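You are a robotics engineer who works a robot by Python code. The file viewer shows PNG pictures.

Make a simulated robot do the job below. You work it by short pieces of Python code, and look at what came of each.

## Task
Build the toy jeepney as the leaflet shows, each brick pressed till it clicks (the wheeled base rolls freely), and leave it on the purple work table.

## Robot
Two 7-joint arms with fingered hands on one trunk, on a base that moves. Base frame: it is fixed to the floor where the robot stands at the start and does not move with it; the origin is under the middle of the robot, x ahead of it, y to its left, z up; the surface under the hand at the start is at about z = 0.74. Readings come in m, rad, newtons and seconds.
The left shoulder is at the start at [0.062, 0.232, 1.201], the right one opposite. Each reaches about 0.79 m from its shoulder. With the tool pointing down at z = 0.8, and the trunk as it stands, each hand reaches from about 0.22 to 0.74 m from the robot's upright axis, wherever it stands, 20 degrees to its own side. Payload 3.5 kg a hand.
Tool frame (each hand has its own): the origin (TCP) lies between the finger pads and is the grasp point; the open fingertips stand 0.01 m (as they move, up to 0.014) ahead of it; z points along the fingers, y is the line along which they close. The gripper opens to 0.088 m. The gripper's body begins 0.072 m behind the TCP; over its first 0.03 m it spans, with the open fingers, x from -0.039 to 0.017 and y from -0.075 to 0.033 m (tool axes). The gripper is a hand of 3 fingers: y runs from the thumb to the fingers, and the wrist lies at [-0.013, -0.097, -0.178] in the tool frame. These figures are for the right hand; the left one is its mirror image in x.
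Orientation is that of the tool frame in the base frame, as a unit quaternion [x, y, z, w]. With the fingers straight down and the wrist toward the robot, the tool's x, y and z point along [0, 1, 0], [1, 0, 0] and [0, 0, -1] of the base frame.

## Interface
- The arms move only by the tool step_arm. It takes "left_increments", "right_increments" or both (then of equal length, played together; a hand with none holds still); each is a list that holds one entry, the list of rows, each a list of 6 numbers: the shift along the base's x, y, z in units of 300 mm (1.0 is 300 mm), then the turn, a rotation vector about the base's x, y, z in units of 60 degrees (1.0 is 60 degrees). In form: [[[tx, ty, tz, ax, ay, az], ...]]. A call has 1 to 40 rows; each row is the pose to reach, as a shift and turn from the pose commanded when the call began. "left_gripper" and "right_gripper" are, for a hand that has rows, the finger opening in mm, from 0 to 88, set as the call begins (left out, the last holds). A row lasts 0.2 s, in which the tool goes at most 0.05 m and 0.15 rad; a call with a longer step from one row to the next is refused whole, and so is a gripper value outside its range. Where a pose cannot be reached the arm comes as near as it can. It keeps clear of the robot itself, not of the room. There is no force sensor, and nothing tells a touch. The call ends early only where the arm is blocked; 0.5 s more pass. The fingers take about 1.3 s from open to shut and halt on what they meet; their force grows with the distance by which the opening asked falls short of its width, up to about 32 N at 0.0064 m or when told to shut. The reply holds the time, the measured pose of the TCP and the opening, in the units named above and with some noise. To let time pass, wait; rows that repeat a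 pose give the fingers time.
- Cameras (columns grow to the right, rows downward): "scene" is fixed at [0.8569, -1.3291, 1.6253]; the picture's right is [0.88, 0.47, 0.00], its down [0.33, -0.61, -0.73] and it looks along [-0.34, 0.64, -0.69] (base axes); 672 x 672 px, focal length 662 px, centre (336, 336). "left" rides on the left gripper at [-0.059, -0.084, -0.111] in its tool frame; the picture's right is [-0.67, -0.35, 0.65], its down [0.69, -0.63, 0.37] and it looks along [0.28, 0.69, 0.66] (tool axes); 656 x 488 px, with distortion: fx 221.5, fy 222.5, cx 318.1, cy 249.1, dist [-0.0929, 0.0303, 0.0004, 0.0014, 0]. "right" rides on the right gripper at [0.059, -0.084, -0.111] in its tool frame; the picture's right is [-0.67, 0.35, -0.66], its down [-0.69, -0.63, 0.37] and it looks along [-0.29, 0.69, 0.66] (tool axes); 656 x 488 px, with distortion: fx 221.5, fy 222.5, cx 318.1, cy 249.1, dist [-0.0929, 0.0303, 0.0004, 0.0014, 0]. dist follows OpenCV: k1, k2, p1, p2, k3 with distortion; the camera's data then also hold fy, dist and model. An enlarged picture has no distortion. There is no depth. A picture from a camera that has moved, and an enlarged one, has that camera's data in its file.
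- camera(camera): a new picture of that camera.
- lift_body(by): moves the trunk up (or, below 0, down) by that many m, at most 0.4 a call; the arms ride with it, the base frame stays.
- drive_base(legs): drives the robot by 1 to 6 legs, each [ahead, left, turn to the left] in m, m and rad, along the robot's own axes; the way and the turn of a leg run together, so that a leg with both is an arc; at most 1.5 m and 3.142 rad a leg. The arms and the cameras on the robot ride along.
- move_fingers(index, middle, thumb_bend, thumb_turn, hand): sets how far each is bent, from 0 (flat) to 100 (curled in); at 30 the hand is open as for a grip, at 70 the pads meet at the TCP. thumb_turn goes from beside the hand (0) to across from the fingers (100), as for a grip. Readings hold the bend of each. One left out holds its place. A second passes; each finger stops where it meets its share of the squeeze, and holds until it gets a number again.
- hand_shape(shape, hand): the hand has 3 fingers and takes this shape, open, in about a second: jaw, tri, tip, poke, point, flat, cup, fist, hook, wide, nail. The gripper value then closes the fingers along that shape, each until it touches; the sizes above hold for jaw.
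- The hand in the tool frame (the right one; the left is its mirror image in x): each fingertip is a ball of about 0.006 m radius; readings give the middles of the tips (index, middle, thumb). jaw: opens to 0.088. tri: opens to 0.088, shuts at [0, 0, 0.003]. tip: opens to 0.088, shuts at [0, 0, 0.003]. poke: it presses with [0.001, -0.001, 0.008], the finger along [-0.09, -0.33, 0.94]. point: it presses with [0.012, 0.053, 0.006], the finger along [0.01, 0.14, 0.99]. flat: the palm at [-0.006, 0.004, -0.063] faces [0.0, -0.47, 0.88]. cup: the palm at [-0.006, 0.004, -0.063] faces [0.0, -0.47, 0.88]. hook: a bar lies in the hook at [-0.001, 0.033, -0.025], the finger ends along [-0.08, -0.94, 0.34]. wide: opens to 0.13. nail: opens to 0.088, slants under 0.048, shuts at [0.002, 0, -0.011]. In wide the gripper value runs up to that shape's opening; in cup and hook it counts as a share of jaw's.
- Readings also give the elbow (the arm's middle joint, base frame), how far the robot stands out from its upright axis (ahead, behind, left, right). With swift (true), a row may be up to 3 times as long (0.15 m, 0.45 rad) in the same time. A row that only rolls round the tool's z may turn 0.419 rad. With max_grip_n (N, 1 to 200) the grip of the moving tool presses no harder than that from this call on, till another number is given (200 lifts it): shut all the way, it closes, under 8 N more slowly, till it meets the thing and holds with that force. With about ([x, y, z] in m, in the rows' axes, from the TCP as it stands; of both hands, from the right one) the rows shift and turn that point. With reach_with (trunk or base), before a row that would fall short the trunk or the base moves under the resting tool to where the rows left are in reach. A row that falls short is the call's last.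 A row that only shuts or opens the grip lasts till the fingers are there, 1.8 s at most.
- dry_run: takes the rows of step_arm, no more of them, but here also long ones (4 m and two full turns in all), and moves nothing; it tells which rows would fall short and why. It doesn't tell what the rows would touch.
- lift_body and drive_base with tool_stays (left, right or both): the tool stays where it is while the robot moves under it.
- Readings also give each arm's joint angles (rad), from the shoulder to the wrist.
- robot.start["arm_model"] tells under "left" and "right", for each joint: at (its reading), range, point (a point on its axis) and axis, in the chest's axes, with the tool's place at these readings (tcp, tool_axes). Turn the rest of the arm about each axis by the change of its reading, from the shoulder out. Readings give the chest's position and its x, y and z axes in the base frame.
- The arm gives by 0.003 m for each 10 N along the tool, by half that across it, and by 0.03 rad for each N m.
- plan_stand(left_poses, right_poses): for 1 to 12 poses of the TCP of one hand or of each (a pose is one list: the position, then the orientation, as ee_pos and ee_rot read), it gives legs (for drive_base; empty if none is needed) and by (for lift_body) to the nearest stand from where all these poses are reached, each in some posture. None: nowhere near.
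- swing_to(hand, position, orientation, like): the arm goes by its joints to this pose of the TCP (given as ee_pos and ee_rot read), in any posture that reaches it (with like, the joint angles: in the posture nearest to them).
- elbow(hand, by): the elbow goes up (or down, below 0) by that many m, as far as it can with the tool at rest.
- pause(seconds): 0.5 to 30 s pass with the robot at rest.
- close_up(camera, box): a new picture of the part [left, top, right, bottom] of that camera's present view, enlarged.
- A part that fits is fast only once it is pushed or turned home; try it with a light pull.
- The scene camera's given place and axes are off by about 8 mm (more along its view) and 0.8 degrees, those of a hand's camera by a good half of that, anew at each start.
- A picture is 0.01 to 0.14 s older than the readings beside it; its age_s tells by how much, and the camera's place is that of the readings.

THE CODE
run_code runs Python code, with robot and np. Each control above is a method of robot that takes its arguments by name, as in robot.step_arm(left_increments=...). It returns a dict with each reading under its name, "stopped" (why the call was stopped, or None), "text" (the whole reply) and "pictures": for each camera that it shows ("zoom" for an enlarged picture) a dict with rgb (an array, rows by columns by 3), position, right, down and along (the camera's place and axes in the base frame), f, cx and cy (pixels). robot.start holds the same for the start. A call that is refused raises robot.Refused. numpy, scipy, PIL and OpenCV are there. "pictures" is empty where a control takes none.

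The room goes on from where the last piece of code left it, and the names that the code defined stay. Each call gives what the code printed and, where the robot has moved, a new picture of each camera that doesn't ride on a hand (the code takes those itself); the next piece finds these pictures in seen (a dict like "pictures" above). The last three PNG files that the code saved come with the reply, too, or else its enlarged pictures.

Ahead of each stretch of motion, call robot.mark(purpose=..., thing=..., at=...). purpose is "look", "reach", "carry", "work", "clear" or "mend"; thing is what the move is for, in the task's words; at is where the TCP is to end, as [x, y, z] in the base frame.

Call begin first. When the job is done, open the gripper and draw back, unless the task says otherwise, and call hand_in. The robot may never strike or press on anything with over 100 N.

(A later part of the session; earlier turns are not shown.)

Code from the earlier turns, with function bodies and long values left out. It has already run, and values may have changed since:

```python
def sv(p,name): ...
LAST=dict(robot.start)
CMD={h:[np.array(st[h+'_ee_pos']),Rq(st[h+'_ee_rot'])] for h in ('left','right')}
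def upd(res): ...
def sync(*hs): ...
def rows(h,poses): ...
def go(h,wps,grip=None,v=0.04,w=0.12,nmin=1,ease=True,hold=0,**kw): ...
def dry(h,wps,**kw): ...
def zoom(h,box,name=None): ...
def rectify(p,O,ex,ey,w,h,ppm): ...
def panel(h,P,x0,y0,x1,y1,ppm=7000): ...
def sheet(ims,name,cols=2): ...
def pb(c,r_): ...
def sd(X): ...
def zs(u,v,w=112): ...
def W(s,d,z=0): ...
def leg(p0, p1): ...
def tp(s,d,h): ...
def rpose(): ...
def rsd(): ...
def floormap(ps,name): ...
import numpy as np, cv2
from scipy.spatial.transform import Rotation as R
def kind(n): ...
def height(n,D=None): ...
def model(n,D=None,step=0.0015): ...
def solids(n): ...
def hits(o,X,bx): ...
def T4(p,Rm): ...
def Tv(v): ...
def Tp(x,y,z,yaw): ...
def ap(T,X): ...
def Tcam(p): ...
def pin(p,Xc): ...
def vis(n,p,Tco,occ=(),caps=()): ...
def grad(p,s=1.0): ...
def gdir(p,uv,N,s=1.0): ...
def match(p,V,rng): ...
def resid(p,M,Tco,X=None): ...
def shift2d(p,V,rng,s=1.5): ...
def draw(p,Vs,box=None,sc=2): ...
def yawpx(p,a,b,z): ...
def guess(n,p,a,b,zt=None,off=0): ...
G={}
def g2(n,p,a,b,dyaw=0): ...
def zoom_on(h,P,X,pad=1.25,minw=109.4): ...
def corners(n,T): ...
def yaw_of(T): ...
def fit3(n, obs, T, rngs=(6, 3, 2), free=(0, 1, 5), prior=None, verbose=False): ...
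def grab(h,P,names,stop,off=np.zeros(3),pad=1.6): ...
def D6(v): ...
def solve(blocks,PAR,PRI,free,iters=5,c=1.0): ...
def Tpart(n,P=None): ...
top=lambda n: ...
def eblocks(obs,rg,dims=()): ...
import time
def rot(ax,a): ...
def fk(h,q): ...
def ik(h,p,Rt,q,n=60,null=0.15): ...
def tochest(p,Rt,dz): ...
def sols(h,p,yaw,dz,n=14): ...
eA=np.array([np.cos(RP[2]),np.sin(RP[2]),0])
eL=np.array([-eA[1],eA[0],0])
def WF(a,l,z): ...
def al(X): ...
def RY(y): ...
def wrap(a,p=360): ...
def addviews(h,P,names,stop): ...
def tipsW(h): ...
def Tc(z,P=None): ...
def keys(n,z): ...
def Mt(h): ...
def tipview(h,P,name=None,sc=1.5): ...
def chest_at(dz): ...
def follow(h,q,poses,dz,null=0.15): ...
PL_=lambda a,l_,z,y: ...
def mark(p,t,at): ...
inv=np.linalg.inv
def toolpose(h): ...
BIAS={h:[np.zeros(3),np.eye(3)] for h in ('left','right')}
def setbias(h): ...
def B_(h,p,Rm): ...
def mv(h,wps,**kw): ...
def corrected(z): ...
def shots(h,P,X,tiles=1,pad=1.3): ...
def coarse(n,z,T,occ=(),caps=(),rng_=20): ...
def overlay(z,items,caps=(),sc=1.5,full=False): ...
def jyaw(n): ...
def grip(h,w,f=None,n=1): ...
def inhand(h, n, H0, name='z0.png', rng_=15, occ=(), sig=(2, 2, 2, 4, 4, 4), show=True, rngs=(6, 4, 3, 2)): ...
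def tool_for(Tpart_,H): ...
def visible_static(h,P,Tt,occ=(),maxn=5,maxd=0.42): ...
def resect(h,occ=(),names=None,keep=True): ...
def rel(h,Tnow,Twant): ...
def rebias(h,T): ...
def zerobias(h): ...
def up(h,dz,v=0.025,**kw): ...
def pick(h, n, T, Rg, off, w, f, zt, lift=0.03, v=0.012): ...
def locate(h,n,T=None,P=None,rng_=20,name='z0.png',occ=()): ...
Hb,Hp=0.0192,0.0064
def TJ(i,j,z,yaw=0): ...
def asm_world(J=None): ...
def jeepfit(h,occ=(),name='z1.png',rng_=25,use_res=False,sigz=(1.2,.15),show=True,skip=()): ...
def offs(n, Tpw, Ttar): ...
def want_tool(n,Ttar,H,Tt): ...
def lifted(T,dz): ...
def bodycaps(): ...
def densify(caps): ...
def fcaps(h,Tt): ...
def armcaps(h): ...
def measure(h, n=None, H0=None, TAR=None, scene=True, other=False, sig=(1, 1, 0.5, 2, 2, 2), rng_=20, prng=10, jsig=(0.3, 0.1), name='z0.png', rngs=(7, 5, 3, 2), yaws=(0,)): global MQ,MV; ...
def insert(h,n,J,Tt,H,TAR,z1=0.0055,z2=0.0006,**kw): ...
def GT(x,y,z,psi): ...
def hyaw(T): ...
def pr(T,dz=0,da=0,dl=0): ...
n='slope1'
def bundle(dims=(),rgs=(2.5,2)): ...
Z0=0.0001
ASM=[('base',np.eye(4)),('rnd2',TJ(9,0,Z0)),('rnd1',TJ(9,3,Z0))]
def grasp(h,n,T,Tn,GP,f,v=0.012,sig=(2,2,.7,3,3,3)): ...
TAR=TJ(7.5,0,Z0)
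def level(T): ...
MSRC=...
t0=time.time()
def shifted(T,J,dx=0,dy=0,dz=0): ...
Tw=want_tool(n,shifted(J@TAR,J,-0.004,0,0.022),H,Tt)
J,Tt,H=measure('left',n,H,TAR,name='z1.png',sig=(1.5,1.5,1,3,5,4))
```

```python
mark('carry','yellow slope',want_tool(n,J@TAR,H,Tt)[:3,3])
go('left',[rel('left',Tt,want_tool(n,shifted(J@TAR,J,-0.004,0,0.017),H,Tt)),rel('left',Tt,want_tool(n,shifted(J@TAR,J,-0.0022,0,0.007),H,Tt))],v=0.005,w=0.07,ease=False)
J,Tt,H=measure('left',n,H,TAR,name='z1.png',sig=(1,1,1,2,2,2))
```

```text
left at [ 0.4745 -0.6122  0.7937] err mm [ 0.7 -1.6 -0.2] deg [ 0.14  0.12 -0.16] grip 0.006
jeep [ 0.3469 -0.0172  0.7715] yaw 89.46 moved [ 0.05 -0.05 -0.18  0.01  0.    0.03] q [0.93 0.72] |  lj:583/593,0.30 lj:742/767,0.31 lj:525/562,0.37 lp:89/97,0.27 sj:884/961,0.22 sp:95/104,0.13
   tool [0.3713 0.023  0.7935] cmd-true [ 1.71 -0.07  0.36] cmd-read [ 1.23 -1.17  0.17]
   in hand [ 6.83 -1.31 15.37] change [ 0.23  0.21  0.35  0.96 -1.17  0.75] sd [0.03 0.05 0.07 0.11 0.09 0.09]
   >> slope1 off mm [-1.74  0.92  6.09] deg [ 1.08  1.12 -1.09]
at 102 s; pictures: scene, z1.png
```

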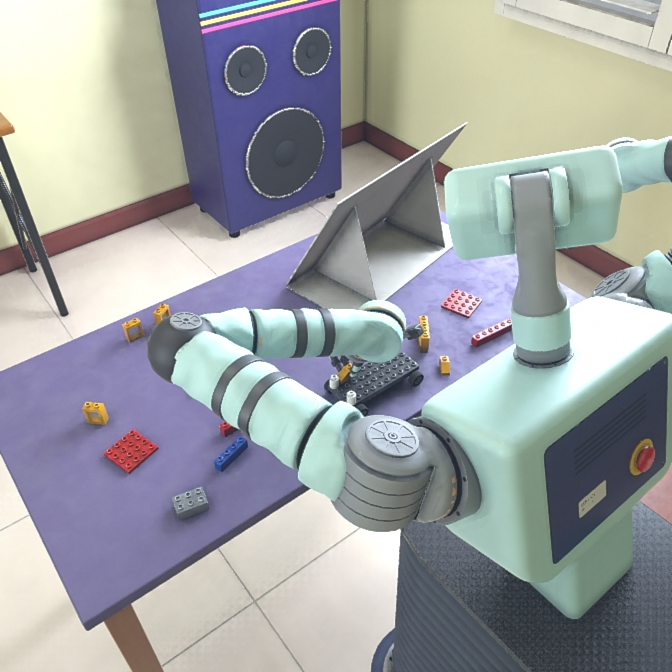

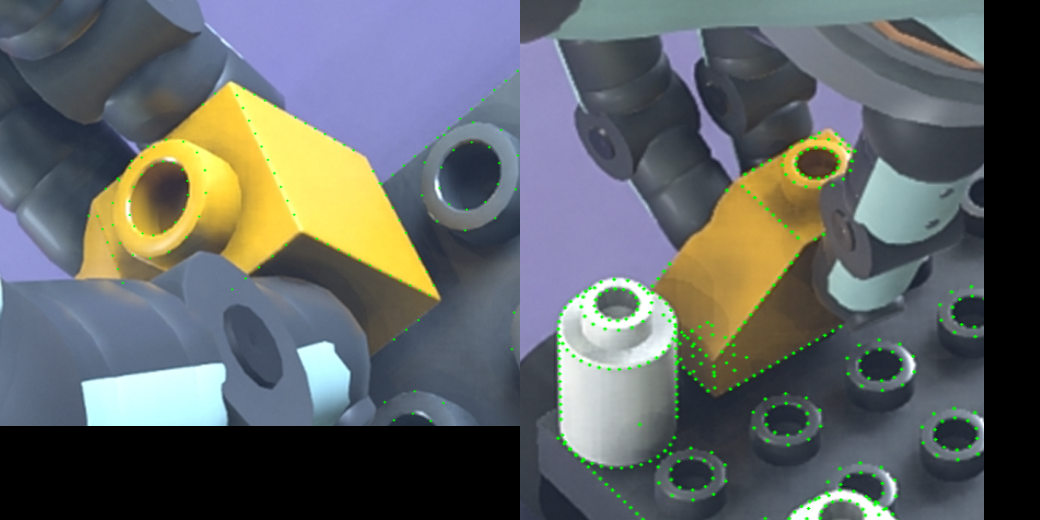

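```python
mark('work','yellow slope',want_tool(n,J@TAR,H,Tt)[:3,3])
insert('left',n,J,Tt,H,TAR)
J,Tt,H=measure('left',n,H,TAR,sig=(1,1,1,2,2,2),jsig=(.5,.5))
```

```text
grip 0.0061 q [ 1.88  0.75 -1.57  2.3   1.44 -1.92  2.68]
jeep [ 0.347  -0.017   0.7715] yaw 89.28 moved [ 0.13  0.14 -0.24 -0.    0.04 -0.19] q [0.93 0.8 ] |  lj:585/596,0.29 lj:743/765,0.32 lj:528/562,0.36 lp:90/101,0.33 sj:824/887,0.19 sp:92/99,0.16
   tool [0.3725 0.0241 0.7894] cmd-true [ 1.26  0.3  -1.1 ] cmd-read [ 0.75  0.07 -2.12]
   in hand [ 7.34 -1.32 14.73] change [ 0.1   0.04 -0.61  0.33  2.41  0.32] sd [0.03 0.05 0.07 0.11 0.08 0.09]
   >> slope1 off mm [ 0.16 -0.07  2.79] deg [ 0.46 -2.64  0.1 ]
at 103 s; pictures: scene, z0.png
```

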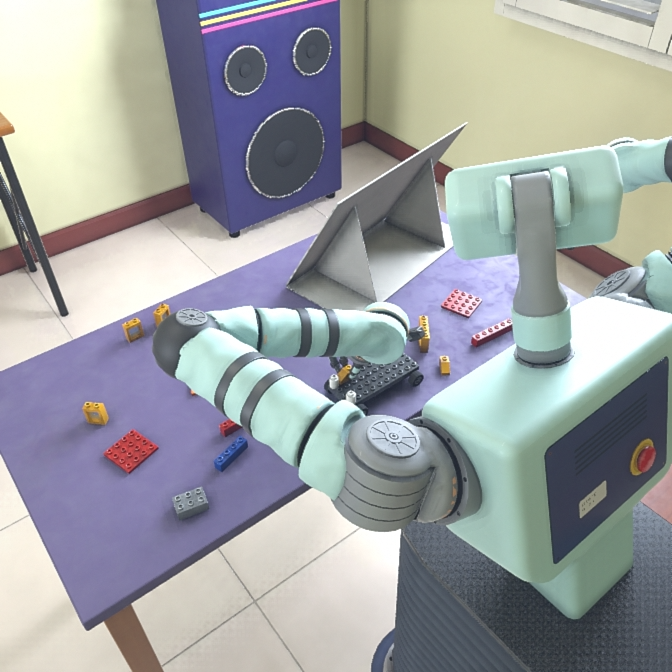

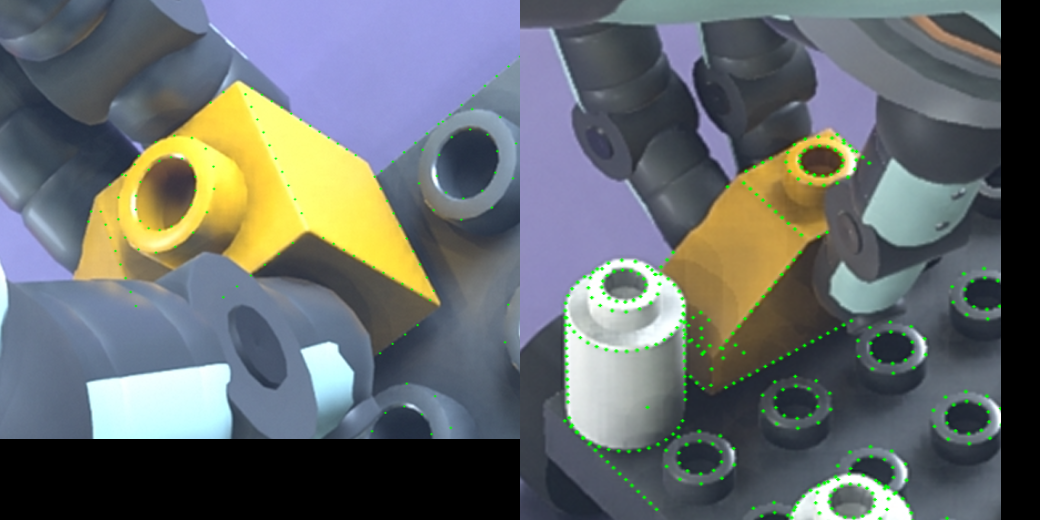

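```python
up('left',-0.003,v=0.0015,ease=False)
J,Tt,H=measure('left',n,H,TAR,sig=(1,1,2,2,3,2),jsig=(.7,1))
```

```text
left at [ 0.4732 -0.6109  0.787 ] err mm [0.6 0.8 1.7] deg [-0.15 -0.03 -0.06] grip 0.0061
jeep [ 0.347  -0.0181  0.7715] yaw 89.29 moved [-0.04 -1.07 -0.16  0.01  0.03  0.01] q [0.92 0.72] |  lj:591/605,0.30 lj:711/735,0.32 lj:494/527,0.33 lp:84/96,0.28 sj:817/873,0.20 sp:87/97,0.19
   tool [0.3723 0.0232 0.787 ] cmd-true [ 1.4   1.18 -1.75] cmd-read [ 0.27  0.95 -1.72]
   in hand [ 7.17 -1.26 14.59] change [-0.03 -0.02 -0.16 -0.46 -0.86 -0.08] sd [0.03 0.05 0.07 0.12 0.08 0.09]
   >> slope1 off mm [ 0.2  -0.03  0.49] deg [ 0.02 -1.82  0.14]
at 104 s; pictures: scene, z0.png
```

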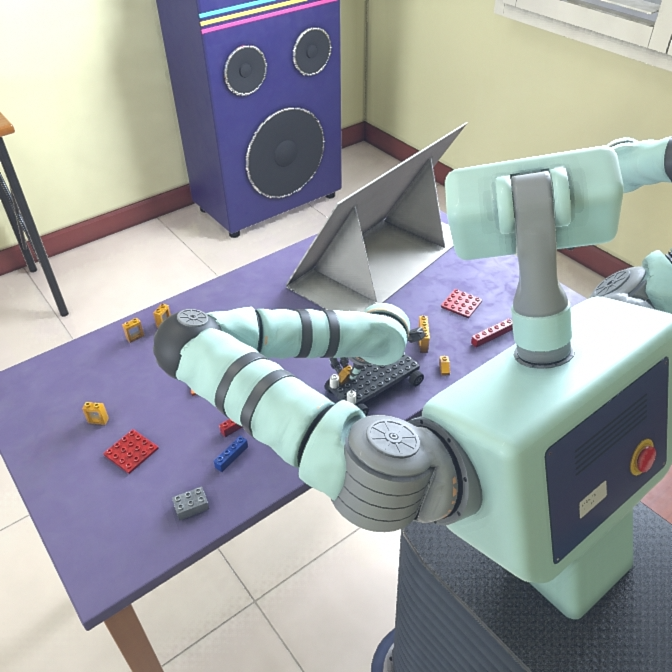

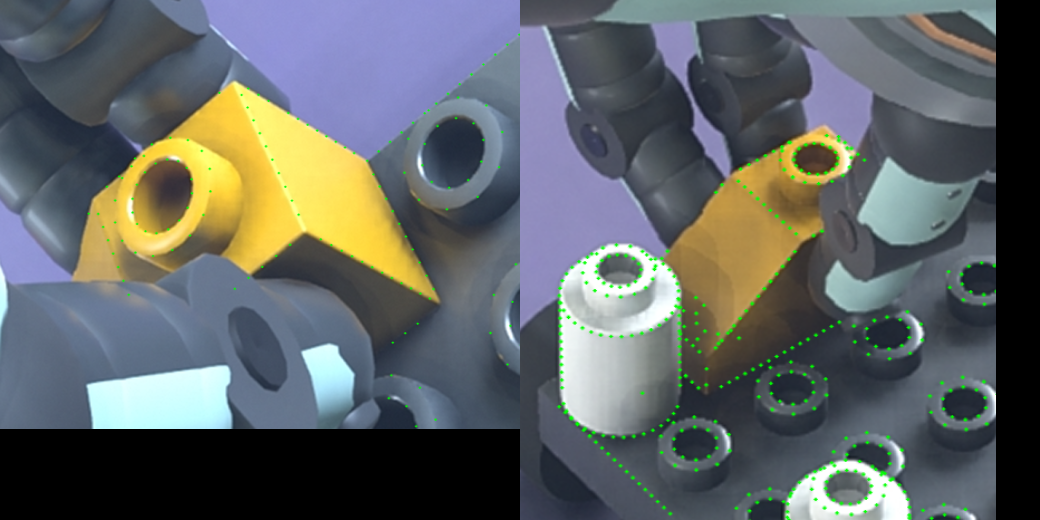

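```python
def turned(h,Tt,axis,deg,about,dz=0):
    Rm=R.from_rotvec(np.array(axis)*np.radians(deg)).as_matrix(); p=about+Rm@(Tt[:3,3]-about)+[0,0,dz]
    return rel(h,Tt,T4(p,Rm@Tt[:3,:3]))
go('left',[turned('left',Tt,J[:3,1],4,Tt[:3,3]-[0,0,0.003],-0.0028)],v=0.001,w=0.03,ease=False)
J,Tt,H=measure('left',n,H,TAR,sig=(1,1,2,2,4,2),jsig=(.7,1))
```

```text
left at [ 0.4729 -0.6126  0.7874] err mm [ 0.4 -0.7  4.9] deg [-0.08  0.37 -0.06] grip 0.0066
jeep [ 0.3471 -0.0176  0.7713] yaw 89.24 moved [ 0.14  0.53 -0.42 -0.04 -0.02 -0.05] q [0.93 0.73] |  lj:573/584,0.30 lj:730/751,0.31 lj:489/526,0.36 lp:87/103,0.34 sj:830/897,0.21 sp:39/46,0.28
   tool [0.3726 0.0243 0.7863] cmd-true [ 1.14  0.34 -3.79] cmd-read [ 0.66 -0.52 -4.93]
   in hand [ 7.53 -1.51 13.92] change [-0.04 -0.21 -0.63  0.26  2.4  -0.02] sd [0.04 0.06 0.08 0.13 0.08 0.09]
   >> slope1 off mm [0.12 0.08 0.2 ] deg [ 0.01 -0.31  0.15]
at 105 s; pictures: scene, z0.png
```

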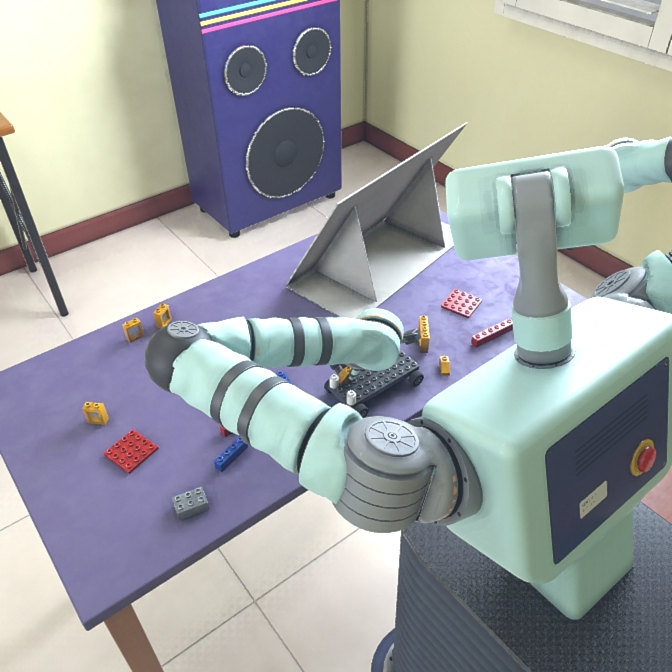

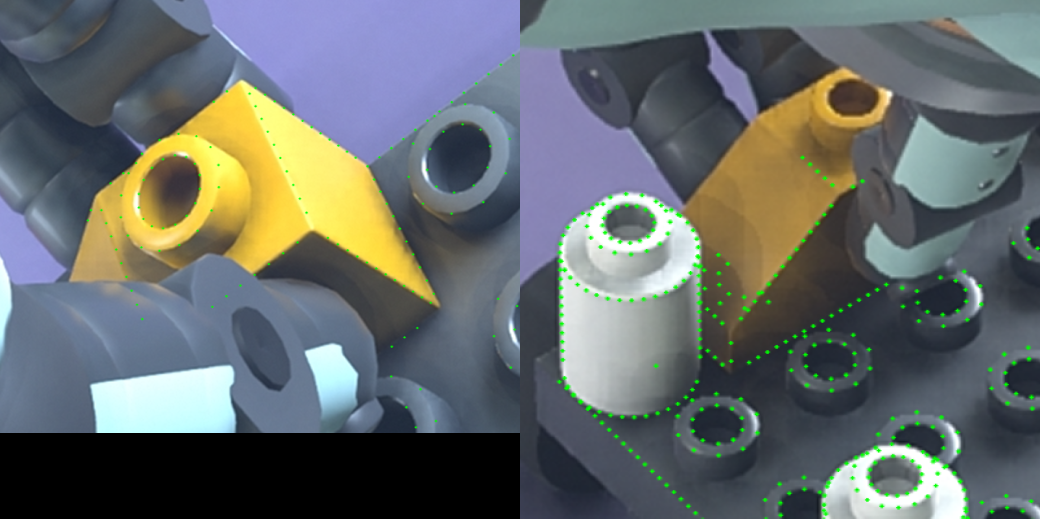

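```python
go('left',[turned('left',Tt,J[:3,1],-2,Tt[:3,3]-[0,0,0.003],0.0072)],v=0.0035,w=0.03,ease=False)
J,Tt,H=measure('left',n,H,TAR,sig=(1,1,2,2,4,2),jsig=(2,3))
```

```text
left at [ 0.4728 -0.6125  0.7897] err mm [ 0.3 -0.7  0. ] deg [-0.2  -0.23 -0.11] grip 0.0061
jeep [ 0.3469 -0.0163  0.7725] yaw 88.53 moved [-0.25  1.27  0.79  0.93  0.02 -0.71] q [0.93 0.68] |  lj:568/582,0.31 lj:711/743,0.33 lj:495/529,0.36 lp:83/98,0.31 sj:847/930,0.20 sp:60/70,0.25
   tool [0.3727 0.0247 0.7889] cmd-true [ 0.98 -0.16  0.73] cmd-read [ 0.53 -0.57 -0.03]
   in hand [ 7.73 -1.16 14.95] change [ 0.35  0.28  1.02 -0.36 -0.93  0.69] sd [0.03 0.05 0.07 0.13 0.08 0.09]
   >> slope1 off mm [ 0.15 -0.02  0.05] deg [-0.01 -0.25  0.17]
at 105 s; pictures: scene, z0.png
```

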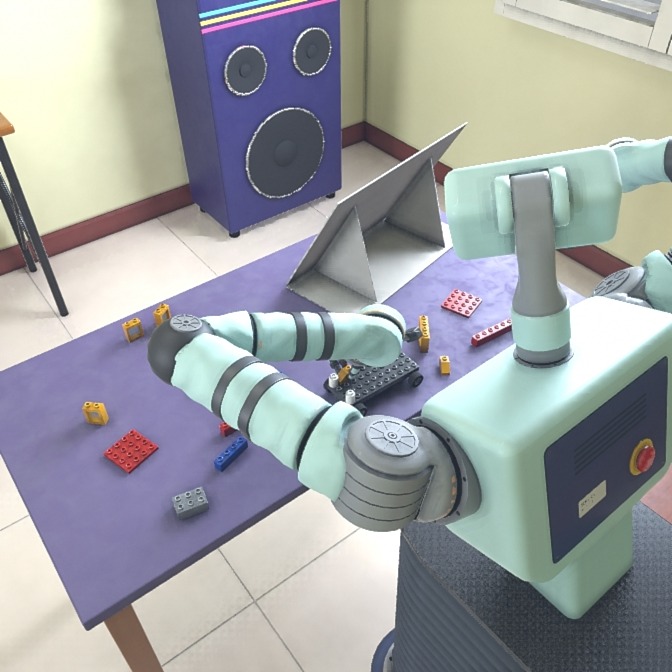

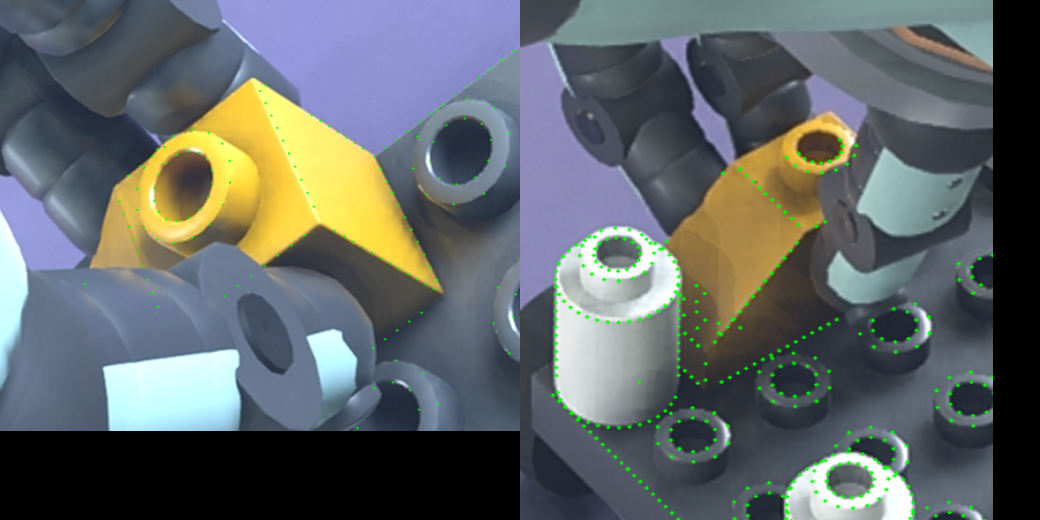

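```python
up('left',-0.0017,v=0.003,ease=False)
ASM.append((n,TAR))
mark('clear','yellow slope',Tt[:3,3]+[0,0,0.035])
grip('left',28); up('left',0.035)
BIAS['left']=[eA*0.0012,np.eye(3)]
GPg=GT(-0.001,-0.002,0.0172,0); Tgg=G['gray']@GPg; print(hyaw(Tgg))
wps=[(WF(0.39,0.15,0.84),RY(-35)),pr(Tgg,0.07,0.01,-0.03),pr(Tgg,0.03)]
t=dry('left',wps+[pr(Tgg)]); print(t); assert 'every' in t
mark('reach','gray 2x3 brick',Tgg[:3,3])
mv('left',wps,grip=64,v=0.035,w=0.13)
n='slope2'; GP=GT(-0.0025,0.0005,0.0168,-90); Tg=G[n]@GP; print(hyaw(Tg))
o=follow('right',np.array([1.8,0.8,-1.5,2.2,1.5,-1.5,2.0]),[pr(Tg,0.10,0.01,-0.02),pr(Tg),pr(G['base']@TJ(7.5,3,0)@GP)],0)
for x in o: print(x[0].round(2),round(x[1],4),round(x[2],2),x[3].round(2))
ql=o[0][0]; q0=np.array(LAST['right_joint angles']); pc,Rc=chest_at(0)
for t in np.linspace(0,1,9):
    x,Rm,P,A=fk('right',q0+(ql-q0)*t); print(al(Rc@x+pc).round(2),'cam',al(Rc@(x+Rm@Mt('right')[:3,3])+pc).round(2),'wrist',al(Rc@P[5]+pc).round(2),'elb',al(Rc@P[3]+pc).round(2))
```

```text
left at [ 0.4712 -0.612   0.7887] err mm [-1.3 -0.2  0.7] deg [-0.17 -0.07 -0.11] grip 0.0061
grip 0.028 tips [[-0.0051, 0.0198, 0.0034], [0.0097, 0.0201, 0.0033], [-0.0002, -0.0207, 0.0027]] bend [57.0, 58.0, 58.0, 100.0] t 107.2
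left at [ 0.4733 -0.6116  0.8234] err mm [0.8 0.2 0.4] deg [-0.1  -0.16 -0.11] grip 0.0278
-103.3959856608269
every row is in reach
left at [ 0.3752 -0.9454  0.7868] err mm [-1.3 -2.2 -0.4] deg [ 0.36  0.   -0.09] grip 0.0649
   true [0.3306 0.3692 0.7872] miss mm [ 0.6  2.3 -0. ] [ 0.37 -0.16 -0.01] elbow [0.11 0.53 1.08] q [ 1.3  1.8 -1.3  1.9  2.8 -1.4 -1.4]
54.04614673406218
[ 1.58  1.76 -1.2   2.51  1.71 -0.88  0.62] 0.0355 0.0 [ 0.14 -0.51  1.09]
[ 1.25  1.52 -1.26  2.51  1.1  -0.88  0.91] 0.0438 0.0 [ 0.18 -0.5   1.02]
[ 1.81  0.5  -1.44  2.23  1.72 -2.28  2.94] 0.0454 0.06 [ 0.35 -0.24  1.  ]
[ 0.32 -0.42  0.92] cam [ 0.23 -0.35  1.03] wrist [ 0.22 -0.43  1.1 ] elb [-0.04 -0.44  1.21]
[ 0.32 -0.39  0.9 ] cam [ 0.23 -0.34  1.02] wrist [ 0.23 -0.42  1.08] elb [-0.03 -0.46  1.19]
[ 0.33 -0.36  0.89] cam [ 0.24 -0.32  1.01] wrist [ 0.24 -0.4   1.07] elb [-0.01 -0.48  1.17]
[ 0.33 -0.33  0.88] cam [ 0.24 -0.31  1.  ] wrist [ 0.25 -0.39  1.06] elb [ 0.01 -0.49  1.15]
[ 0.34 -0.3   0.87] cam [ 0.24 -0.29  0.99] wrist [ 0.26 -0.37  1.05] elb [ 0.03 -0.51  1.14]
[ 0.34 -0.27  0.87] cam [ 0.24 -0.27  0.98] wrist [ 0.27 -0.34  1.04] elb [ 0.05 -0.51  1.12]
[ 0.34 -0.24  0.86] cam [ 0.24 -0.25  0.98] wrist [ 0.28 -0.32  1.04] elb [ 0.08 -0.52  1.11]
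[ 0.34 -0.21  0.86] cam [ 0.24 -0.23  0.98] wrist [ 0.28 -0.29  1.04] elb [ 0.11 -0.52  1.1 ]
[ 0.34 -0.18  0.86] cam [ 0.23 -0.21  0.97] wrist [ 0.28 -0.27  1.04] elb [ 0.14 -0.51  1.09]
at 112 s; pictures: scene
```

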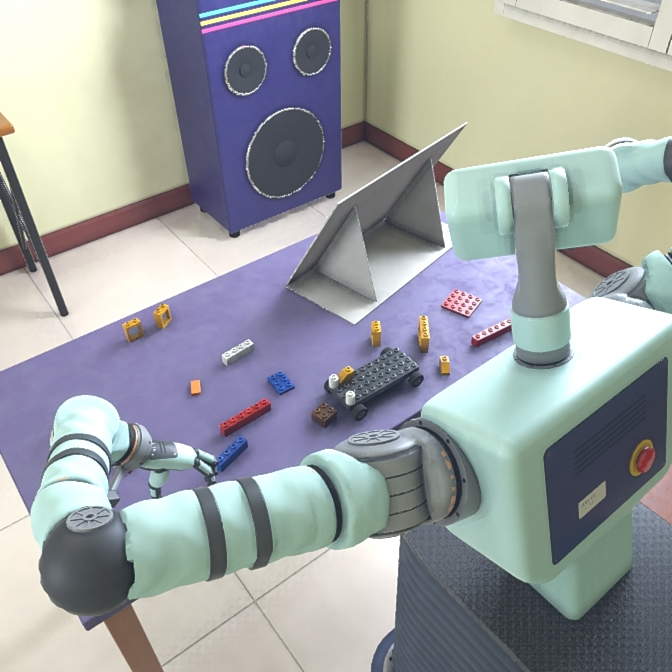

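```python
def chest_at(dz):
    p=np.array(LAST['chest position']); Rc=np.array(LAST['chest axes']).T; U,_,Vt=np.linalg.svd(Rc); Rc=U@Vt; f=dz/0.15
    hd=rpose()[2]; fw=np.array([np.cos(hd),np.sin(hd),0]); lf=np.array([-fw[1],fw[0],0])
    return p-fw*0.063*f+[0,0,0.165*f],R.from_rotvec(-lf*np.radians(12.35)*f).as_matrix()@Rc
Jb=G['base']
def PP(m,gp,flip=0): return pr(G[m]@Tp(0,0,0,np.radians(flip))@gp)
gy=lambda z:GT(0,0,z,-90)
seqR=[('slope2',pr(Tg)),('put',pr(Jb@TJ(7.5,3,0)@GP)),('red2',PP('red2',gy(.017),180)),('put',pr(Jb@TJ(2.5,3,0)@gy(.017))),('shield',PP('shield',gy(.035))),('put90',(WF(0.347,0.008,0.826),RY(90))),('win4',PP('win4',gy(.035))),('put',pr(Jb@TJ(0.5,3,Hb)@gy(.035))),('rpl2',PP('rpl2',gy(.01),180)),('put',pr(Jb@TJ(1.5,1.5,3*Hb)@gy(.01))),('green',PP('green',gy(.017),180)),('put',pr(Jb@TJ(2.5,1.5,3*Hb+Hp)@gy(.017)))]
seqL=[('gray',pr(Tgg)),('put',pr(Jb@TJ(8,1.5,0,180)@GPg)),('blue',PP('blue',GT(0,0,.017,0))),('put',pr(Jb@TJ(6,1.5,0)@gy(.017))),('red1',PP('red1',gy(.017),180)),('put',pr(Jb@TJ(2.5,0,0)@gy(.017))),('bplate',PP('bplate',gy(.01),180)),('put',pr(Jb@TJ(8,1.5,Hb)@gy(.01))),('tile',PP('tile',GT(0,0,.01,180))),('put',pr(Jb@TJ(9,1.5,Hb+Hp)@gy(.01))),('win3',PP('win3',gy(.035),180)),('put',pr(Jb@TJ(3.5,3,Hb)@gy(.035))),('rpl1',PP('rpl1',gy(.01),-90)),('put',pr(Jb@TJ(5.5,1.5,3*Hb)@gy(.01))),('brown',PP('brown',gy(.017),180)),('put',pr(Jb@TJ(2.5,1.5,4*Hb+Hp)@gy(.017)))]
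for dz in (0.08,0.15):
  for h,sq,q in (('right',seqR,[1.3,1.2,-1.2,2.2,1.3,-0.9,0.9]),('left',seqL,LAST['left_joint angles'])):
    o=follow(h,np.array(q),[sq[0][1]]+[s[1] for s in sq],dz)[1:]; print(dz,h)
    for s,x in zip(sq,o): print('    ',s[0],round(hyaw(T4(*s[1]))),x[0].round(2),round(x[1],3),round(x[2],2),x[3].round(2))
```

```text
0.08 right
     slope2 54 [ 0.94  1.27 -1.27  2.29  0.91 -0.79  0.76] 0.0 0.23 [ 0.16 -0.49  1.03]
     put -1 [ 0.94  0.29 -1.1   2.03  1.09 -2.45  2.35] 0.0 0.42 [ 0.22 -0.26  0.88]
     red2 -6 [ 0.48  1.42 -0.9   2.4   0.68 -1.35  1.89] 0.0 0.11 [ 0.08 -0.52  1.04]
     put -1 [ 0.82  0.52 -1.01  2.23  1.05 -2.36  2.22] 0.0 0.28 [ 0.19 -0.33  0.88]
     shield 50 [ 0.95  1.22 -1.1   2.06  1.24 -0.82  0.5 ] 0.0 0.45 [ 0.17 -0.48  1.03]
     put90 90 [ 1.31  0.79 -1.21  1.9   1.72 -1.05  0.02] 0.0 0.61 [ 0.27 -0.36  1.02]
     win4 55 [ 1.13  0.96 -1.16  1.79  1.38 -0.89  0.37] 0.0 0.72 [ 0.23 -0.42  1.01]
     put -1 [ 1.08  0.76 -1.15  2.37  1.29 -2.29  2.44] 0.0 0.14 [ 0.24 -0.37  0.97]
     rpl2 18 [ 0.78  1.41 -1.05  1.95  0.96 -0.71  0.98] 0.0 0.56 [ 0.12 -0.51  1.05]
     put -1 [ 1.12  0.71 -1.09  2.28  1.33 -2.29  2.38] 0.0 0.23 [ 0.25 -0.36  0.97]
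     green 2 [ 0.42  1.74 -0.92  1.88  0.88 -0.33  1.04] 0.0 0.64 [ 0.05 -0.53  1.13]
     put -1 [ 1.14  0.64 -1.05  2.26  1.42 -2.4   2.44] 0.0 0.26 [ 0.26 -0.34  0.97]
0.08 left
     gray -103 [ 0.95  1.48 -1.23  1.61  2.64 -1.26 -1.47] 0.0 0.22 [0.13 0.52 1.08]
     put -91 [ 1.31  0.9  -1.36  1.9   1.76 -0.87 -0.2 ] 0.0 0.61 [0.26 0.4  1.04]
     blue -74 [ 0.94  1.37 -1.16  1.82  2.13 -0.78 -0.77] 0.0 0.7 [0.15 0.51 1.06]
     put -1 [ 1.06  0.48 -1.17  2.06  1.1  -2.19  2.26] 0.0 0.45 [0.25 0.31 0.93]
     red1 1 [ 0.91  1.05 -1.05  2.03  0.89 -1.43  1.72] 0.0 0.49 [0.18 0.46 0.99]
     put -1 [ 1.14  0.3  -1.16  1.83  1.06 -2.14  2.2 ] 0.0 0.68 [0.26 0.25 0.93]
     bplate -95 [ 1.23  0.79 -1.2   1.3   2.21 -1.15 -0.83] 0.0 0.65 [0.26 0.38 1.  ]
     put -1 [ 1.19  0.64 -1.27  2.16  1.17 -2.09  2.33] 0.0 0.35 [0.27 0.34 0.97]
     tile -27 [ 1.2   1.01 -1.27  1.38  1.39 -0.69  0.48] 0.0 1.13 [0.23 0.43 1.03]
     put -1 [ 1.21  0.71 -1.27  2.2   1.18 -2.06  2.32] 0.0 0.31 [0.26 0.36 0.98]
     win3 -45 [ 1.3   0.76 -0.91  0.2   2.37 -1.32 -0.99] 0.001 0.16 [0.28 0.37 1.03]
     put -1 [ 1.38  0.42 -1.34  2.08  1.39 -2.27  2.61] 0.0 0.4 [0.29 0.26 1.  ]
     rpl1 15 [ 0.97  1.31 -1.15  1.65  0.97 -0.96  1.49] 0.0 0.86 [0.16 0.5  1.05]
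     put -1 [ 1.32  0.53 -1.25  2.11  1.36 -2.23  2.46] 0.0 0.4 [0.29 0.3  1.  ]
     brown 11 [ 1.07  0.74 -1.31  2.17  1.07 -2.11  2.5 ] 0.0 0.34 [0.24 0.38 0.96]
     put -1 [ 1.44  0.39 -1.22  2.01  1.51 -2.33  2.55] 0.0 0.45 [0.3  0.25 1.02]
0.15 right
     slope2 54 [ 0.8   1.08 -1.36  1.98  0.82 -0.62  0.62] 0.0 0.53 [ 0.14 -0.46  1.07]
     put -1 [ 0.63  0.19 -1.03  1.77  0.58 -1.98  1.88] 0.0 0.59 [ 0.13 -0.25  0.92]
     red2 -6 [ 0.3   1.13 -0.87  2.1   0.52 -1.22  1.67] 0.0 0.42 [ 0.04 -0.5   1.03]
     put -1 [ 0.55  0.43 -0.98  1.97  0.62 -1.92  1.82] 0.0 0.55 [ 0.12 -0.32  0.93]
     shield 50 [ 0.92  1.05 -1.33  1.77  1.16 -0.59  0.36] 0.0 0.75 [ 0.16 -0.45  1.08]
     put90 90 [ 1.24  0.67 -1.44  1.64  1.76 -0.79 -0.28] 0.0 0.87 [ 0.25 -0.34  1.09]
     win4 55 [ 1.1   0.79 -1.4   1.47  1.41 -0.59  0.14] 0.0 1.05 [ 0.22 -0.38  1.08]
     put -1 [ 0.76  0.65 -1.12  2.13  0.86 -1.96  2.06] 0.0 0.39 [ 0.17 -0.37  0.99]
     rpl2 18 [ 0.8   1.18 -1.29  1.64  0.8  -0.52  0.97] 0.0 0.87 [ 0.13 -0.48  1.09]
     put -1 [ 0.82  0.6  -1.09  2.05  0.92 -1.97  2.03] 0.0 0.46 [ 0.18 -0.35  0.99]
     green 2 [ 0.56  1.46 -1.2   1.6   0.74 -0.29  1.05] 0.0 0.91 [ 0.06 -0.52  1.14]
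     put -1 [ 0.8   0.52 -1.02  2.04  0.95 -2.07  2.02] 0.0 0.47 [ 0.18 -0.33  0.98]
0.15 left
     gray -103 [ 0.77  1.18 -1.16  1.27  2.55 -1.33 -1.54] 0.0 0.31 [0.12 0.49 1.09]
     put -91 [ 1.06  0.71 -1.32  1.6   1.78 -0.87 -0.46] 0.0 0.91 [0.22 0.37 1.06]
     blue -74 [ 0.74  1.09 -1.08  1.49  2.1  -0.85 -0.92] 0.0 0.76 [0.13 0.48 1.07]
     put -1 [ 0.67  0.31 -1.01  1.79  0.62 -1.86  1.78] 0.0 0.71 [0.15 0.29 0.93]
     red1 1 [ 0.65  0.8  -0.93  1.71  0.68 -1.26  1.46] 0.0 0.81 [0.14 0.42 1.  ]
     put -1 [ 0.8   0.16 -1.06  1.56  0.63 -1.8   1.81] 0.0 0.56 [0.18 0.24 0.95]
     bplate -95 [ 1.08  0.49 -1.15  0.81  2.25 -1.21 -1.13] 0.0 0.61 [0.24 0.31 1.04]
     put -1 [ 0.8   0.49 -1.14  1.9   0.77 -1.84  1.93] 0.0 0.61 [0.18 0.33 0.97]
     tile -27 [ 1.09  0.73 -1.36  0.93  1.62 -0.51  0.06] 0.0 0.9 [0.23 0.37 1.06]
     put -1 [ 0.93  0.6  -1.28  1.95  0.85 -1.78  2.05] 0.0 0.56 [0.2  0.35 1.01]
     win3 -45 [ 1.03  0.75 -1.02  0.43  2.41 -1.09 -1.02] 0.069 0.4 [0.22 0.38 1.06]
     put -1 [ 1.01  0.34 -1.3   1.85  0.96 -2.02  2.24] 0.012 0.66 [0.22 0.27 1.  ]
     rpl1 15 [ 0.88  1.05 -1.24  1.3   0.86 -0.77  1.4 ] 0.0 1.22 [0.16 0.46 1.08]
     put -1 [ 0.98  0.43 -1.21  1.89  0.96 -1.97  2.12] 0.0 0.62 [0.22 0.3  1.01]
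     brown 11 [ 0.78  0.61 -1.25  1.87  0.73 -1.8   2.19] 0.0 0.64 [0.17 0.36 0.98]
     put -1 [ 1.01  0.26 -1.12  1.81  1.03 -2.15  2.14] 0.0 0.66 [0.22 0.25 1.  ]
at 112 s; pictures: none, as the robot has not moved
```

```python
mark('reach','yellow slope',Tg[:3,3])
res=upd(robot.lift_body(by=0.09)); sync(); print(al(LAST['chest position']),al(LAST['left_ee_pos']),al(LAST['right_ee_pos']),LAST['right_joint angles'],LAST['left_joint angles'])
BIAS['right']=[np.zeros(3),np.eye(3)]
Tpl=G['base']@TJ(7.5,3,Z0)@GP
for wps in ([pr(Tg,0.08,0.01,-0.03),pr(Tg,0.028)],[(WF(0.38,-0.33,0.88),RY(20)),pr(Tg,0.08,0.01,-0.03),pr(Tg,0.028)]):
    print(dry('right',wps+[pr(Tg),pr(Tg,0.07),pr(Tpl,0.04),pr(Tpl)]))
```

```text
[-0.05178885  0.00224844  1.1154    ] [0.33272219 0.36793069 0.8758    ] [ 0.3203911  -0.41690983  1.005     ] [0.721, 2.375, -0.792, 2.255, 1.944, -0.545, 0.606] [0.775, 1.569, -0.771, 1.709, 2.714, -1.58, -1.143]
every row is in reach
every row is in reach
at 114 s; pictures: scene
```

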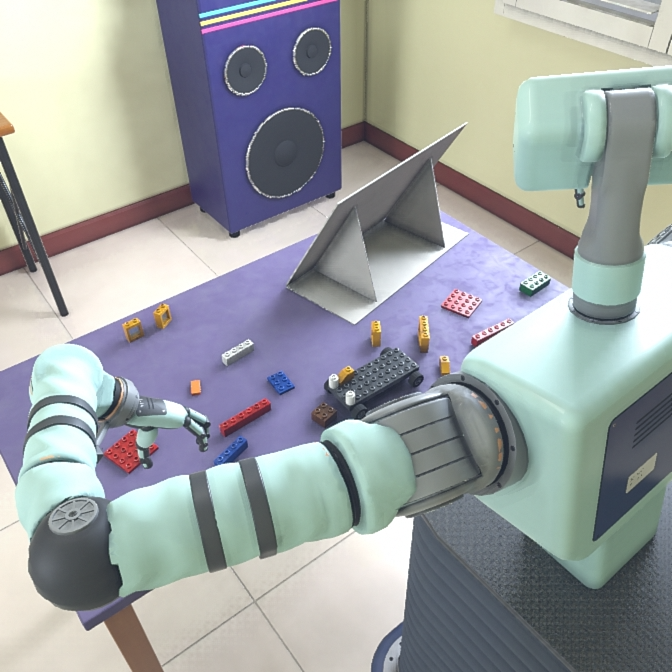

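```python
mv('right',[pr(Tg,0.08,0.01,-0.03),pr(Tg,0.028)],grip=29,v=0.035,w=0.13)
T,P=resect('right',asm_world()); sv(P,'r.png')
Tn,q=locate('right',n,T,P); print(LAST['right_fingertips'])
```

```text
right at [ 0.6106 -0.4814  0.7864] err mm [ 2.3 -1.8  1.6] deg [-0.26  0.01 -0.14] grip 0.0285
   true [ 0.2969 -0.1522  0.7847] miss mm [-4.2 -1.7 -0.1] [-0.32 -0.04 -0.14] elbow [ 0.12 -0.49  1.  ] q [ 0.6  1.2 -0.9  2.3  1.1 -1.   0.6]
resect [] res [] sd [1.   1.   1.   0.12 0.12 0.12]
   true [ 0.2969 -0.1522  0.7847] | cam-true [0. 0. 0.] | read-true [1.4 2.4 1.7] | cmd-true [4.2 1.7 0.1] rot [0. 0. 0.]
slope2 at [ 0.2985 -0.1491  0.74  ] yaw 143.03 moved mm [-1.  -0.5] -1.02 fit [117.     0.74   0.64]
[[0.0048, 0.0206, 0.0029], [-0.0088, 0.021, 0.0044], [-0.0005, -0.0204, 0.0035]]
at 117 s; pictures: scene, r.png, z0.png
```

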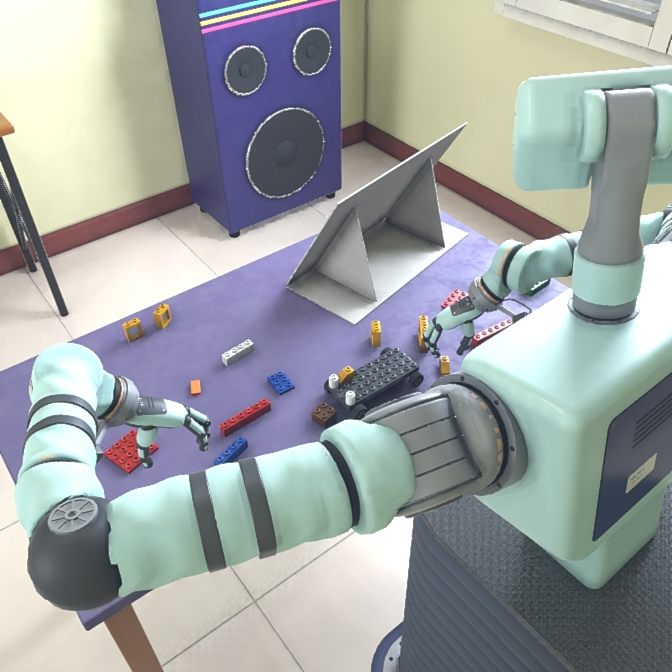

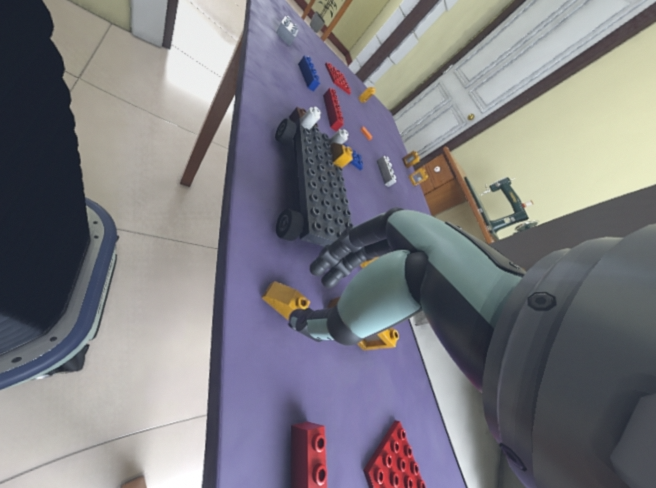

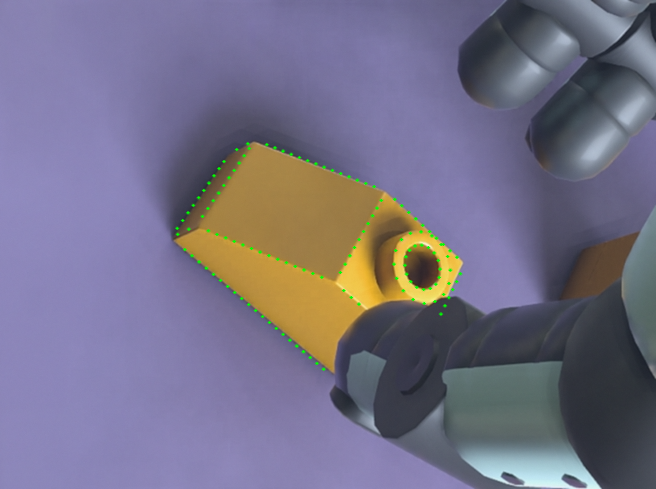

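```python
T,P=resect('right',names=['slope2','red1','white','blue'])
Tn,q=locate('right',n,T,P)
assert q[1]<0.6
GP=GT(-0.0022,0.0005,0.0172,-90)
Tw,HELD=grasp('right',n,T,Tn,GP,16)
```

```text
resect ['slope2', 'red1', 'white', 'blue'] res [0.27, 0.34, 0.35, 0.34] sd [0.05 0.05 0.13 0.01 0.01 0.01]
   true [ 0.2967 -0.1521  0.7864] | cam-true [ 0.2 -0.1 -1.7] | read-true [ 1.6  2.3 -0. ] | cmd-true [ 4.4  1.6 -1.6] rot [0.06 0.02 0.04]
slope2 at [ 0.2994 -0.1486  0.74  ] yaw 143.84 moved mm [-0. -0.] -0.21 fit [127.     0.29   0.97]
right at [ 0.6064 -0.4802  0.7566] err mm [ 2.7 -0.7  1.1] deg [-0.51  0.   -0.04] grip 0.0285
grip 0.0119 tips [[0.0051, 0.0111, 0.0026], [-0.01, 0.0097, 0.0026], [-0.0001, -0.0116, 0.0024]] bend [66.0, 66.0, 64.0, 100.0] t 120.0
slope2 in hand: change mm/deg [ 0.35  0.99  0.31  1.15 -0.02  5.15] sd [0.05 0.09 0.13 0.12 0.14 0.12] fit 91 0.2 0.99
at 120 s; pictures: scene, z0.png
```

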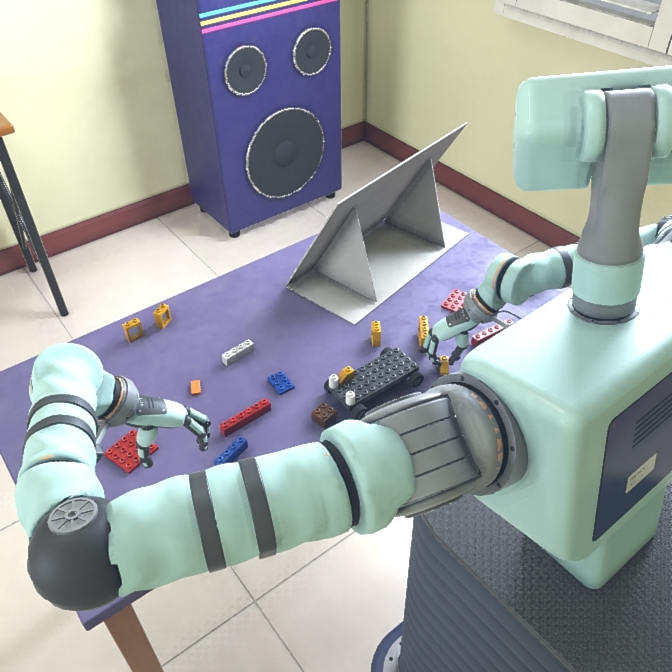

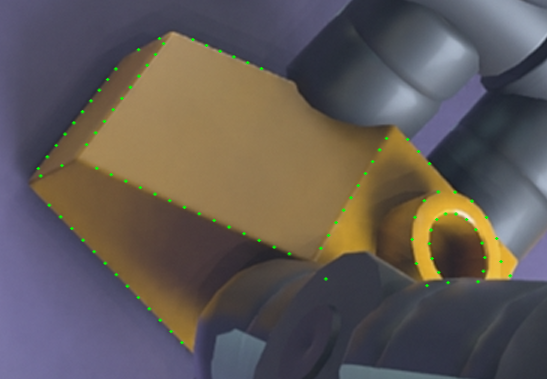

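```python
TAR=TJ(7.5,3,Z0); Jb=G['base']
Tpl=shifted(Jb@TAR,Jb,-0.009,0,0)@inv(HELD)
BIAS['right']=[eA*0.003+eL*0.001+[0,0,-0.001],np.eye(3)]
mark('carry','yellow slope',(Jb@TAR@inv(HELD))[:3,3])
wps=[pr(Tw,0.055),(WF(0.315,-0.06,0.825),RY(20)),pr(Tpl,0.028,0,-0.01),pr(Tpl,0.011)]
t=dry('right',wps); print(t); assert 'every' in t
mv('right',wps,v=0.03,w=0.12)
J,Tt,H=measure('right',n,HELD,TAR,name='z1.png',sig=(1.5,1.5,.7,3,3,4),other=True)
```

```text
every row is in reach
right at [ 0.5198 -0.6294  0.8024] err mm [ 1.7 -1.2  3.1] deg [0.22 0.22 0.34] grip 0.0113
   true [0.3224 0.021  0.8009] miss mm [0.  0.4 0.7] [0.1  0.19 0.16] elbow [ 0.2  -0.27  0.89] q [ 0.9  0.3 -1.1  2.1  1.  -2.3  2.1]
jeep [ 0.3465 -0.0164  0.7716] yaw 88.51 moved [-0.4  -0.1  -0.09 -0.05 -0.03 -0.02] q [0.74 0.8 ] |  rj:19/31,0.09 rj:219/260,0.27 rj:436/527,0.32 rp:88/97,0.21 sj:608/743,0.27 sp:108/111,0.16 lj:386/431,0.42 lj:383/431,0.40 lp:78/82,0.34
   tool [0.3224 0.0212 0.8006] cmd-true [ 2.96  0.44 -1.37] cmd-read [ 2.08 -0.4  -3.12]
   in hand [ 3.24  0.75 17.15] change [ 0.49 -0.46 -0.35  0.5   1.16 -1.13] sd [0.03 0.06 0.08 0.1  0.12 0.1 ]
   >> slope2 off mm [-7.7   0.16 11.86] deg [ 0.49 -1.19  1.34]
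at 123 s; pictures: scene, z1.png
```

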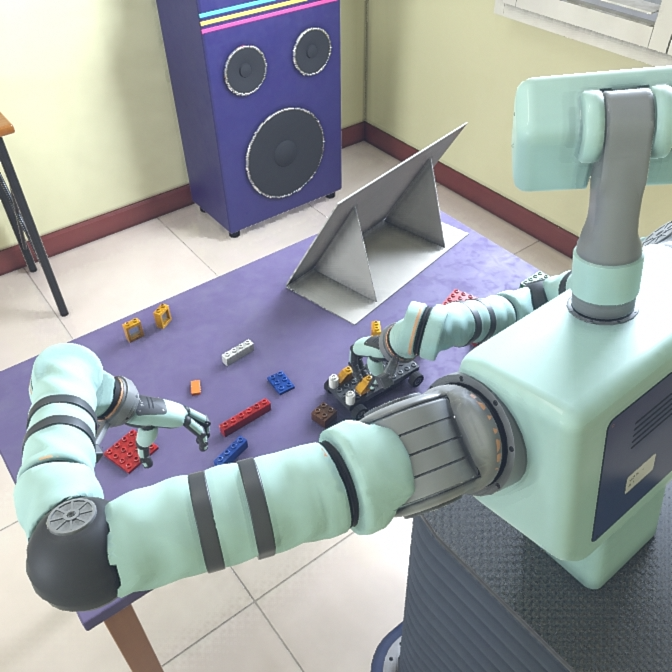

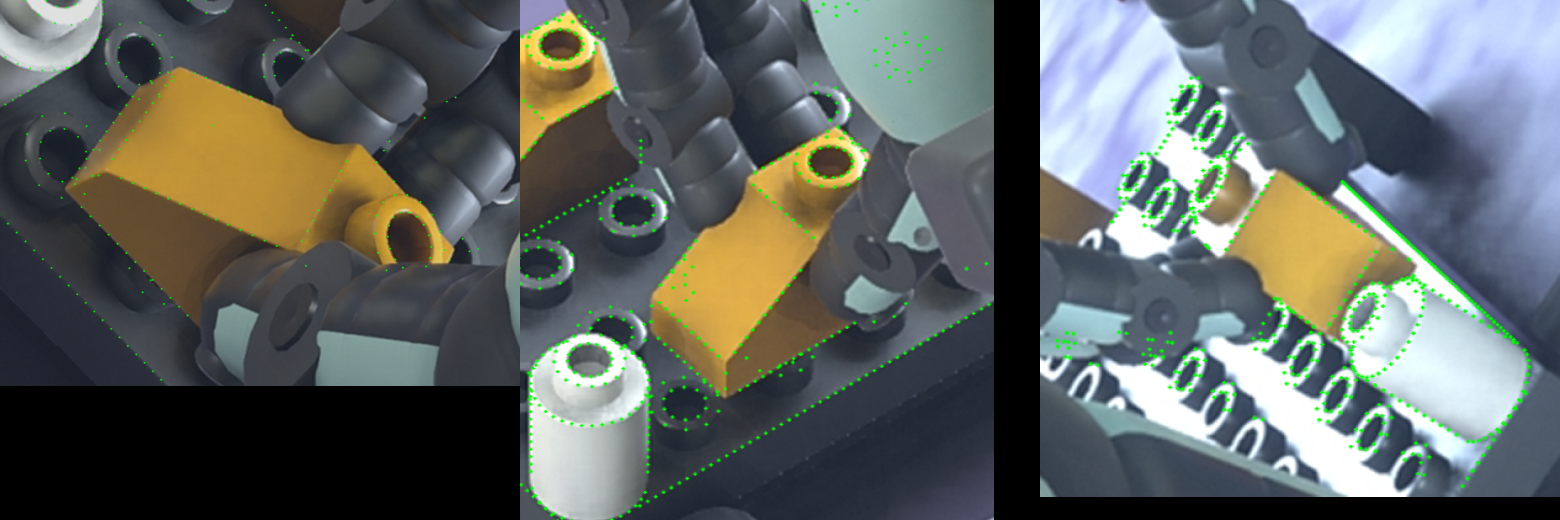

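```python
mark('work','yellow slope',want_tool(n,J@TAR,H,Tt)[:3,3])
insert('right',n,J,Tt,H,TAR,z1=0.0062,z2=0.0)
J,Tt,H=measure('right',n,H,TAR,sig=(1,1,1,2,3,2),jsig=(.5,.5),other=True)
```

```text
grip 0.0108 q [ 0.87  0.29 -1.09  2.01  0.93 -2.31  2.16]
jeep [ 0.3467 -0.0164  0.7713] yaw 88.61 moved [ 0.2  -0.   -0.42 -0.06 -0.12  0.11] q [0.65 0.73] |  rj:160/230,0.48 rj:358/465,0.45 rp:82/94,0.25 sj:430/516,0.35 sp:81/85,0.19 lj:376/411,0.51 lj:364/411,0.51 lp:61/76,0.43
   tool [0.323  0.0289 0.7906] cmd-true [ 2.56  0.82 -3.18] cmd-read [ 2.77 -0.92 -4.33]
   in hand [ 3.52  0.48 16.72] change [-0.08 -0.35 -0.42 -0.52  2.19 -0.16] sd [0.04 0.06 0.09 0.1  0.15 0.12]
   >> slope2 off mm [0.05 0.   2.62] deg [-0.22 -2.55  0.22]
at 124 s; pictures: scene, z0.png
```

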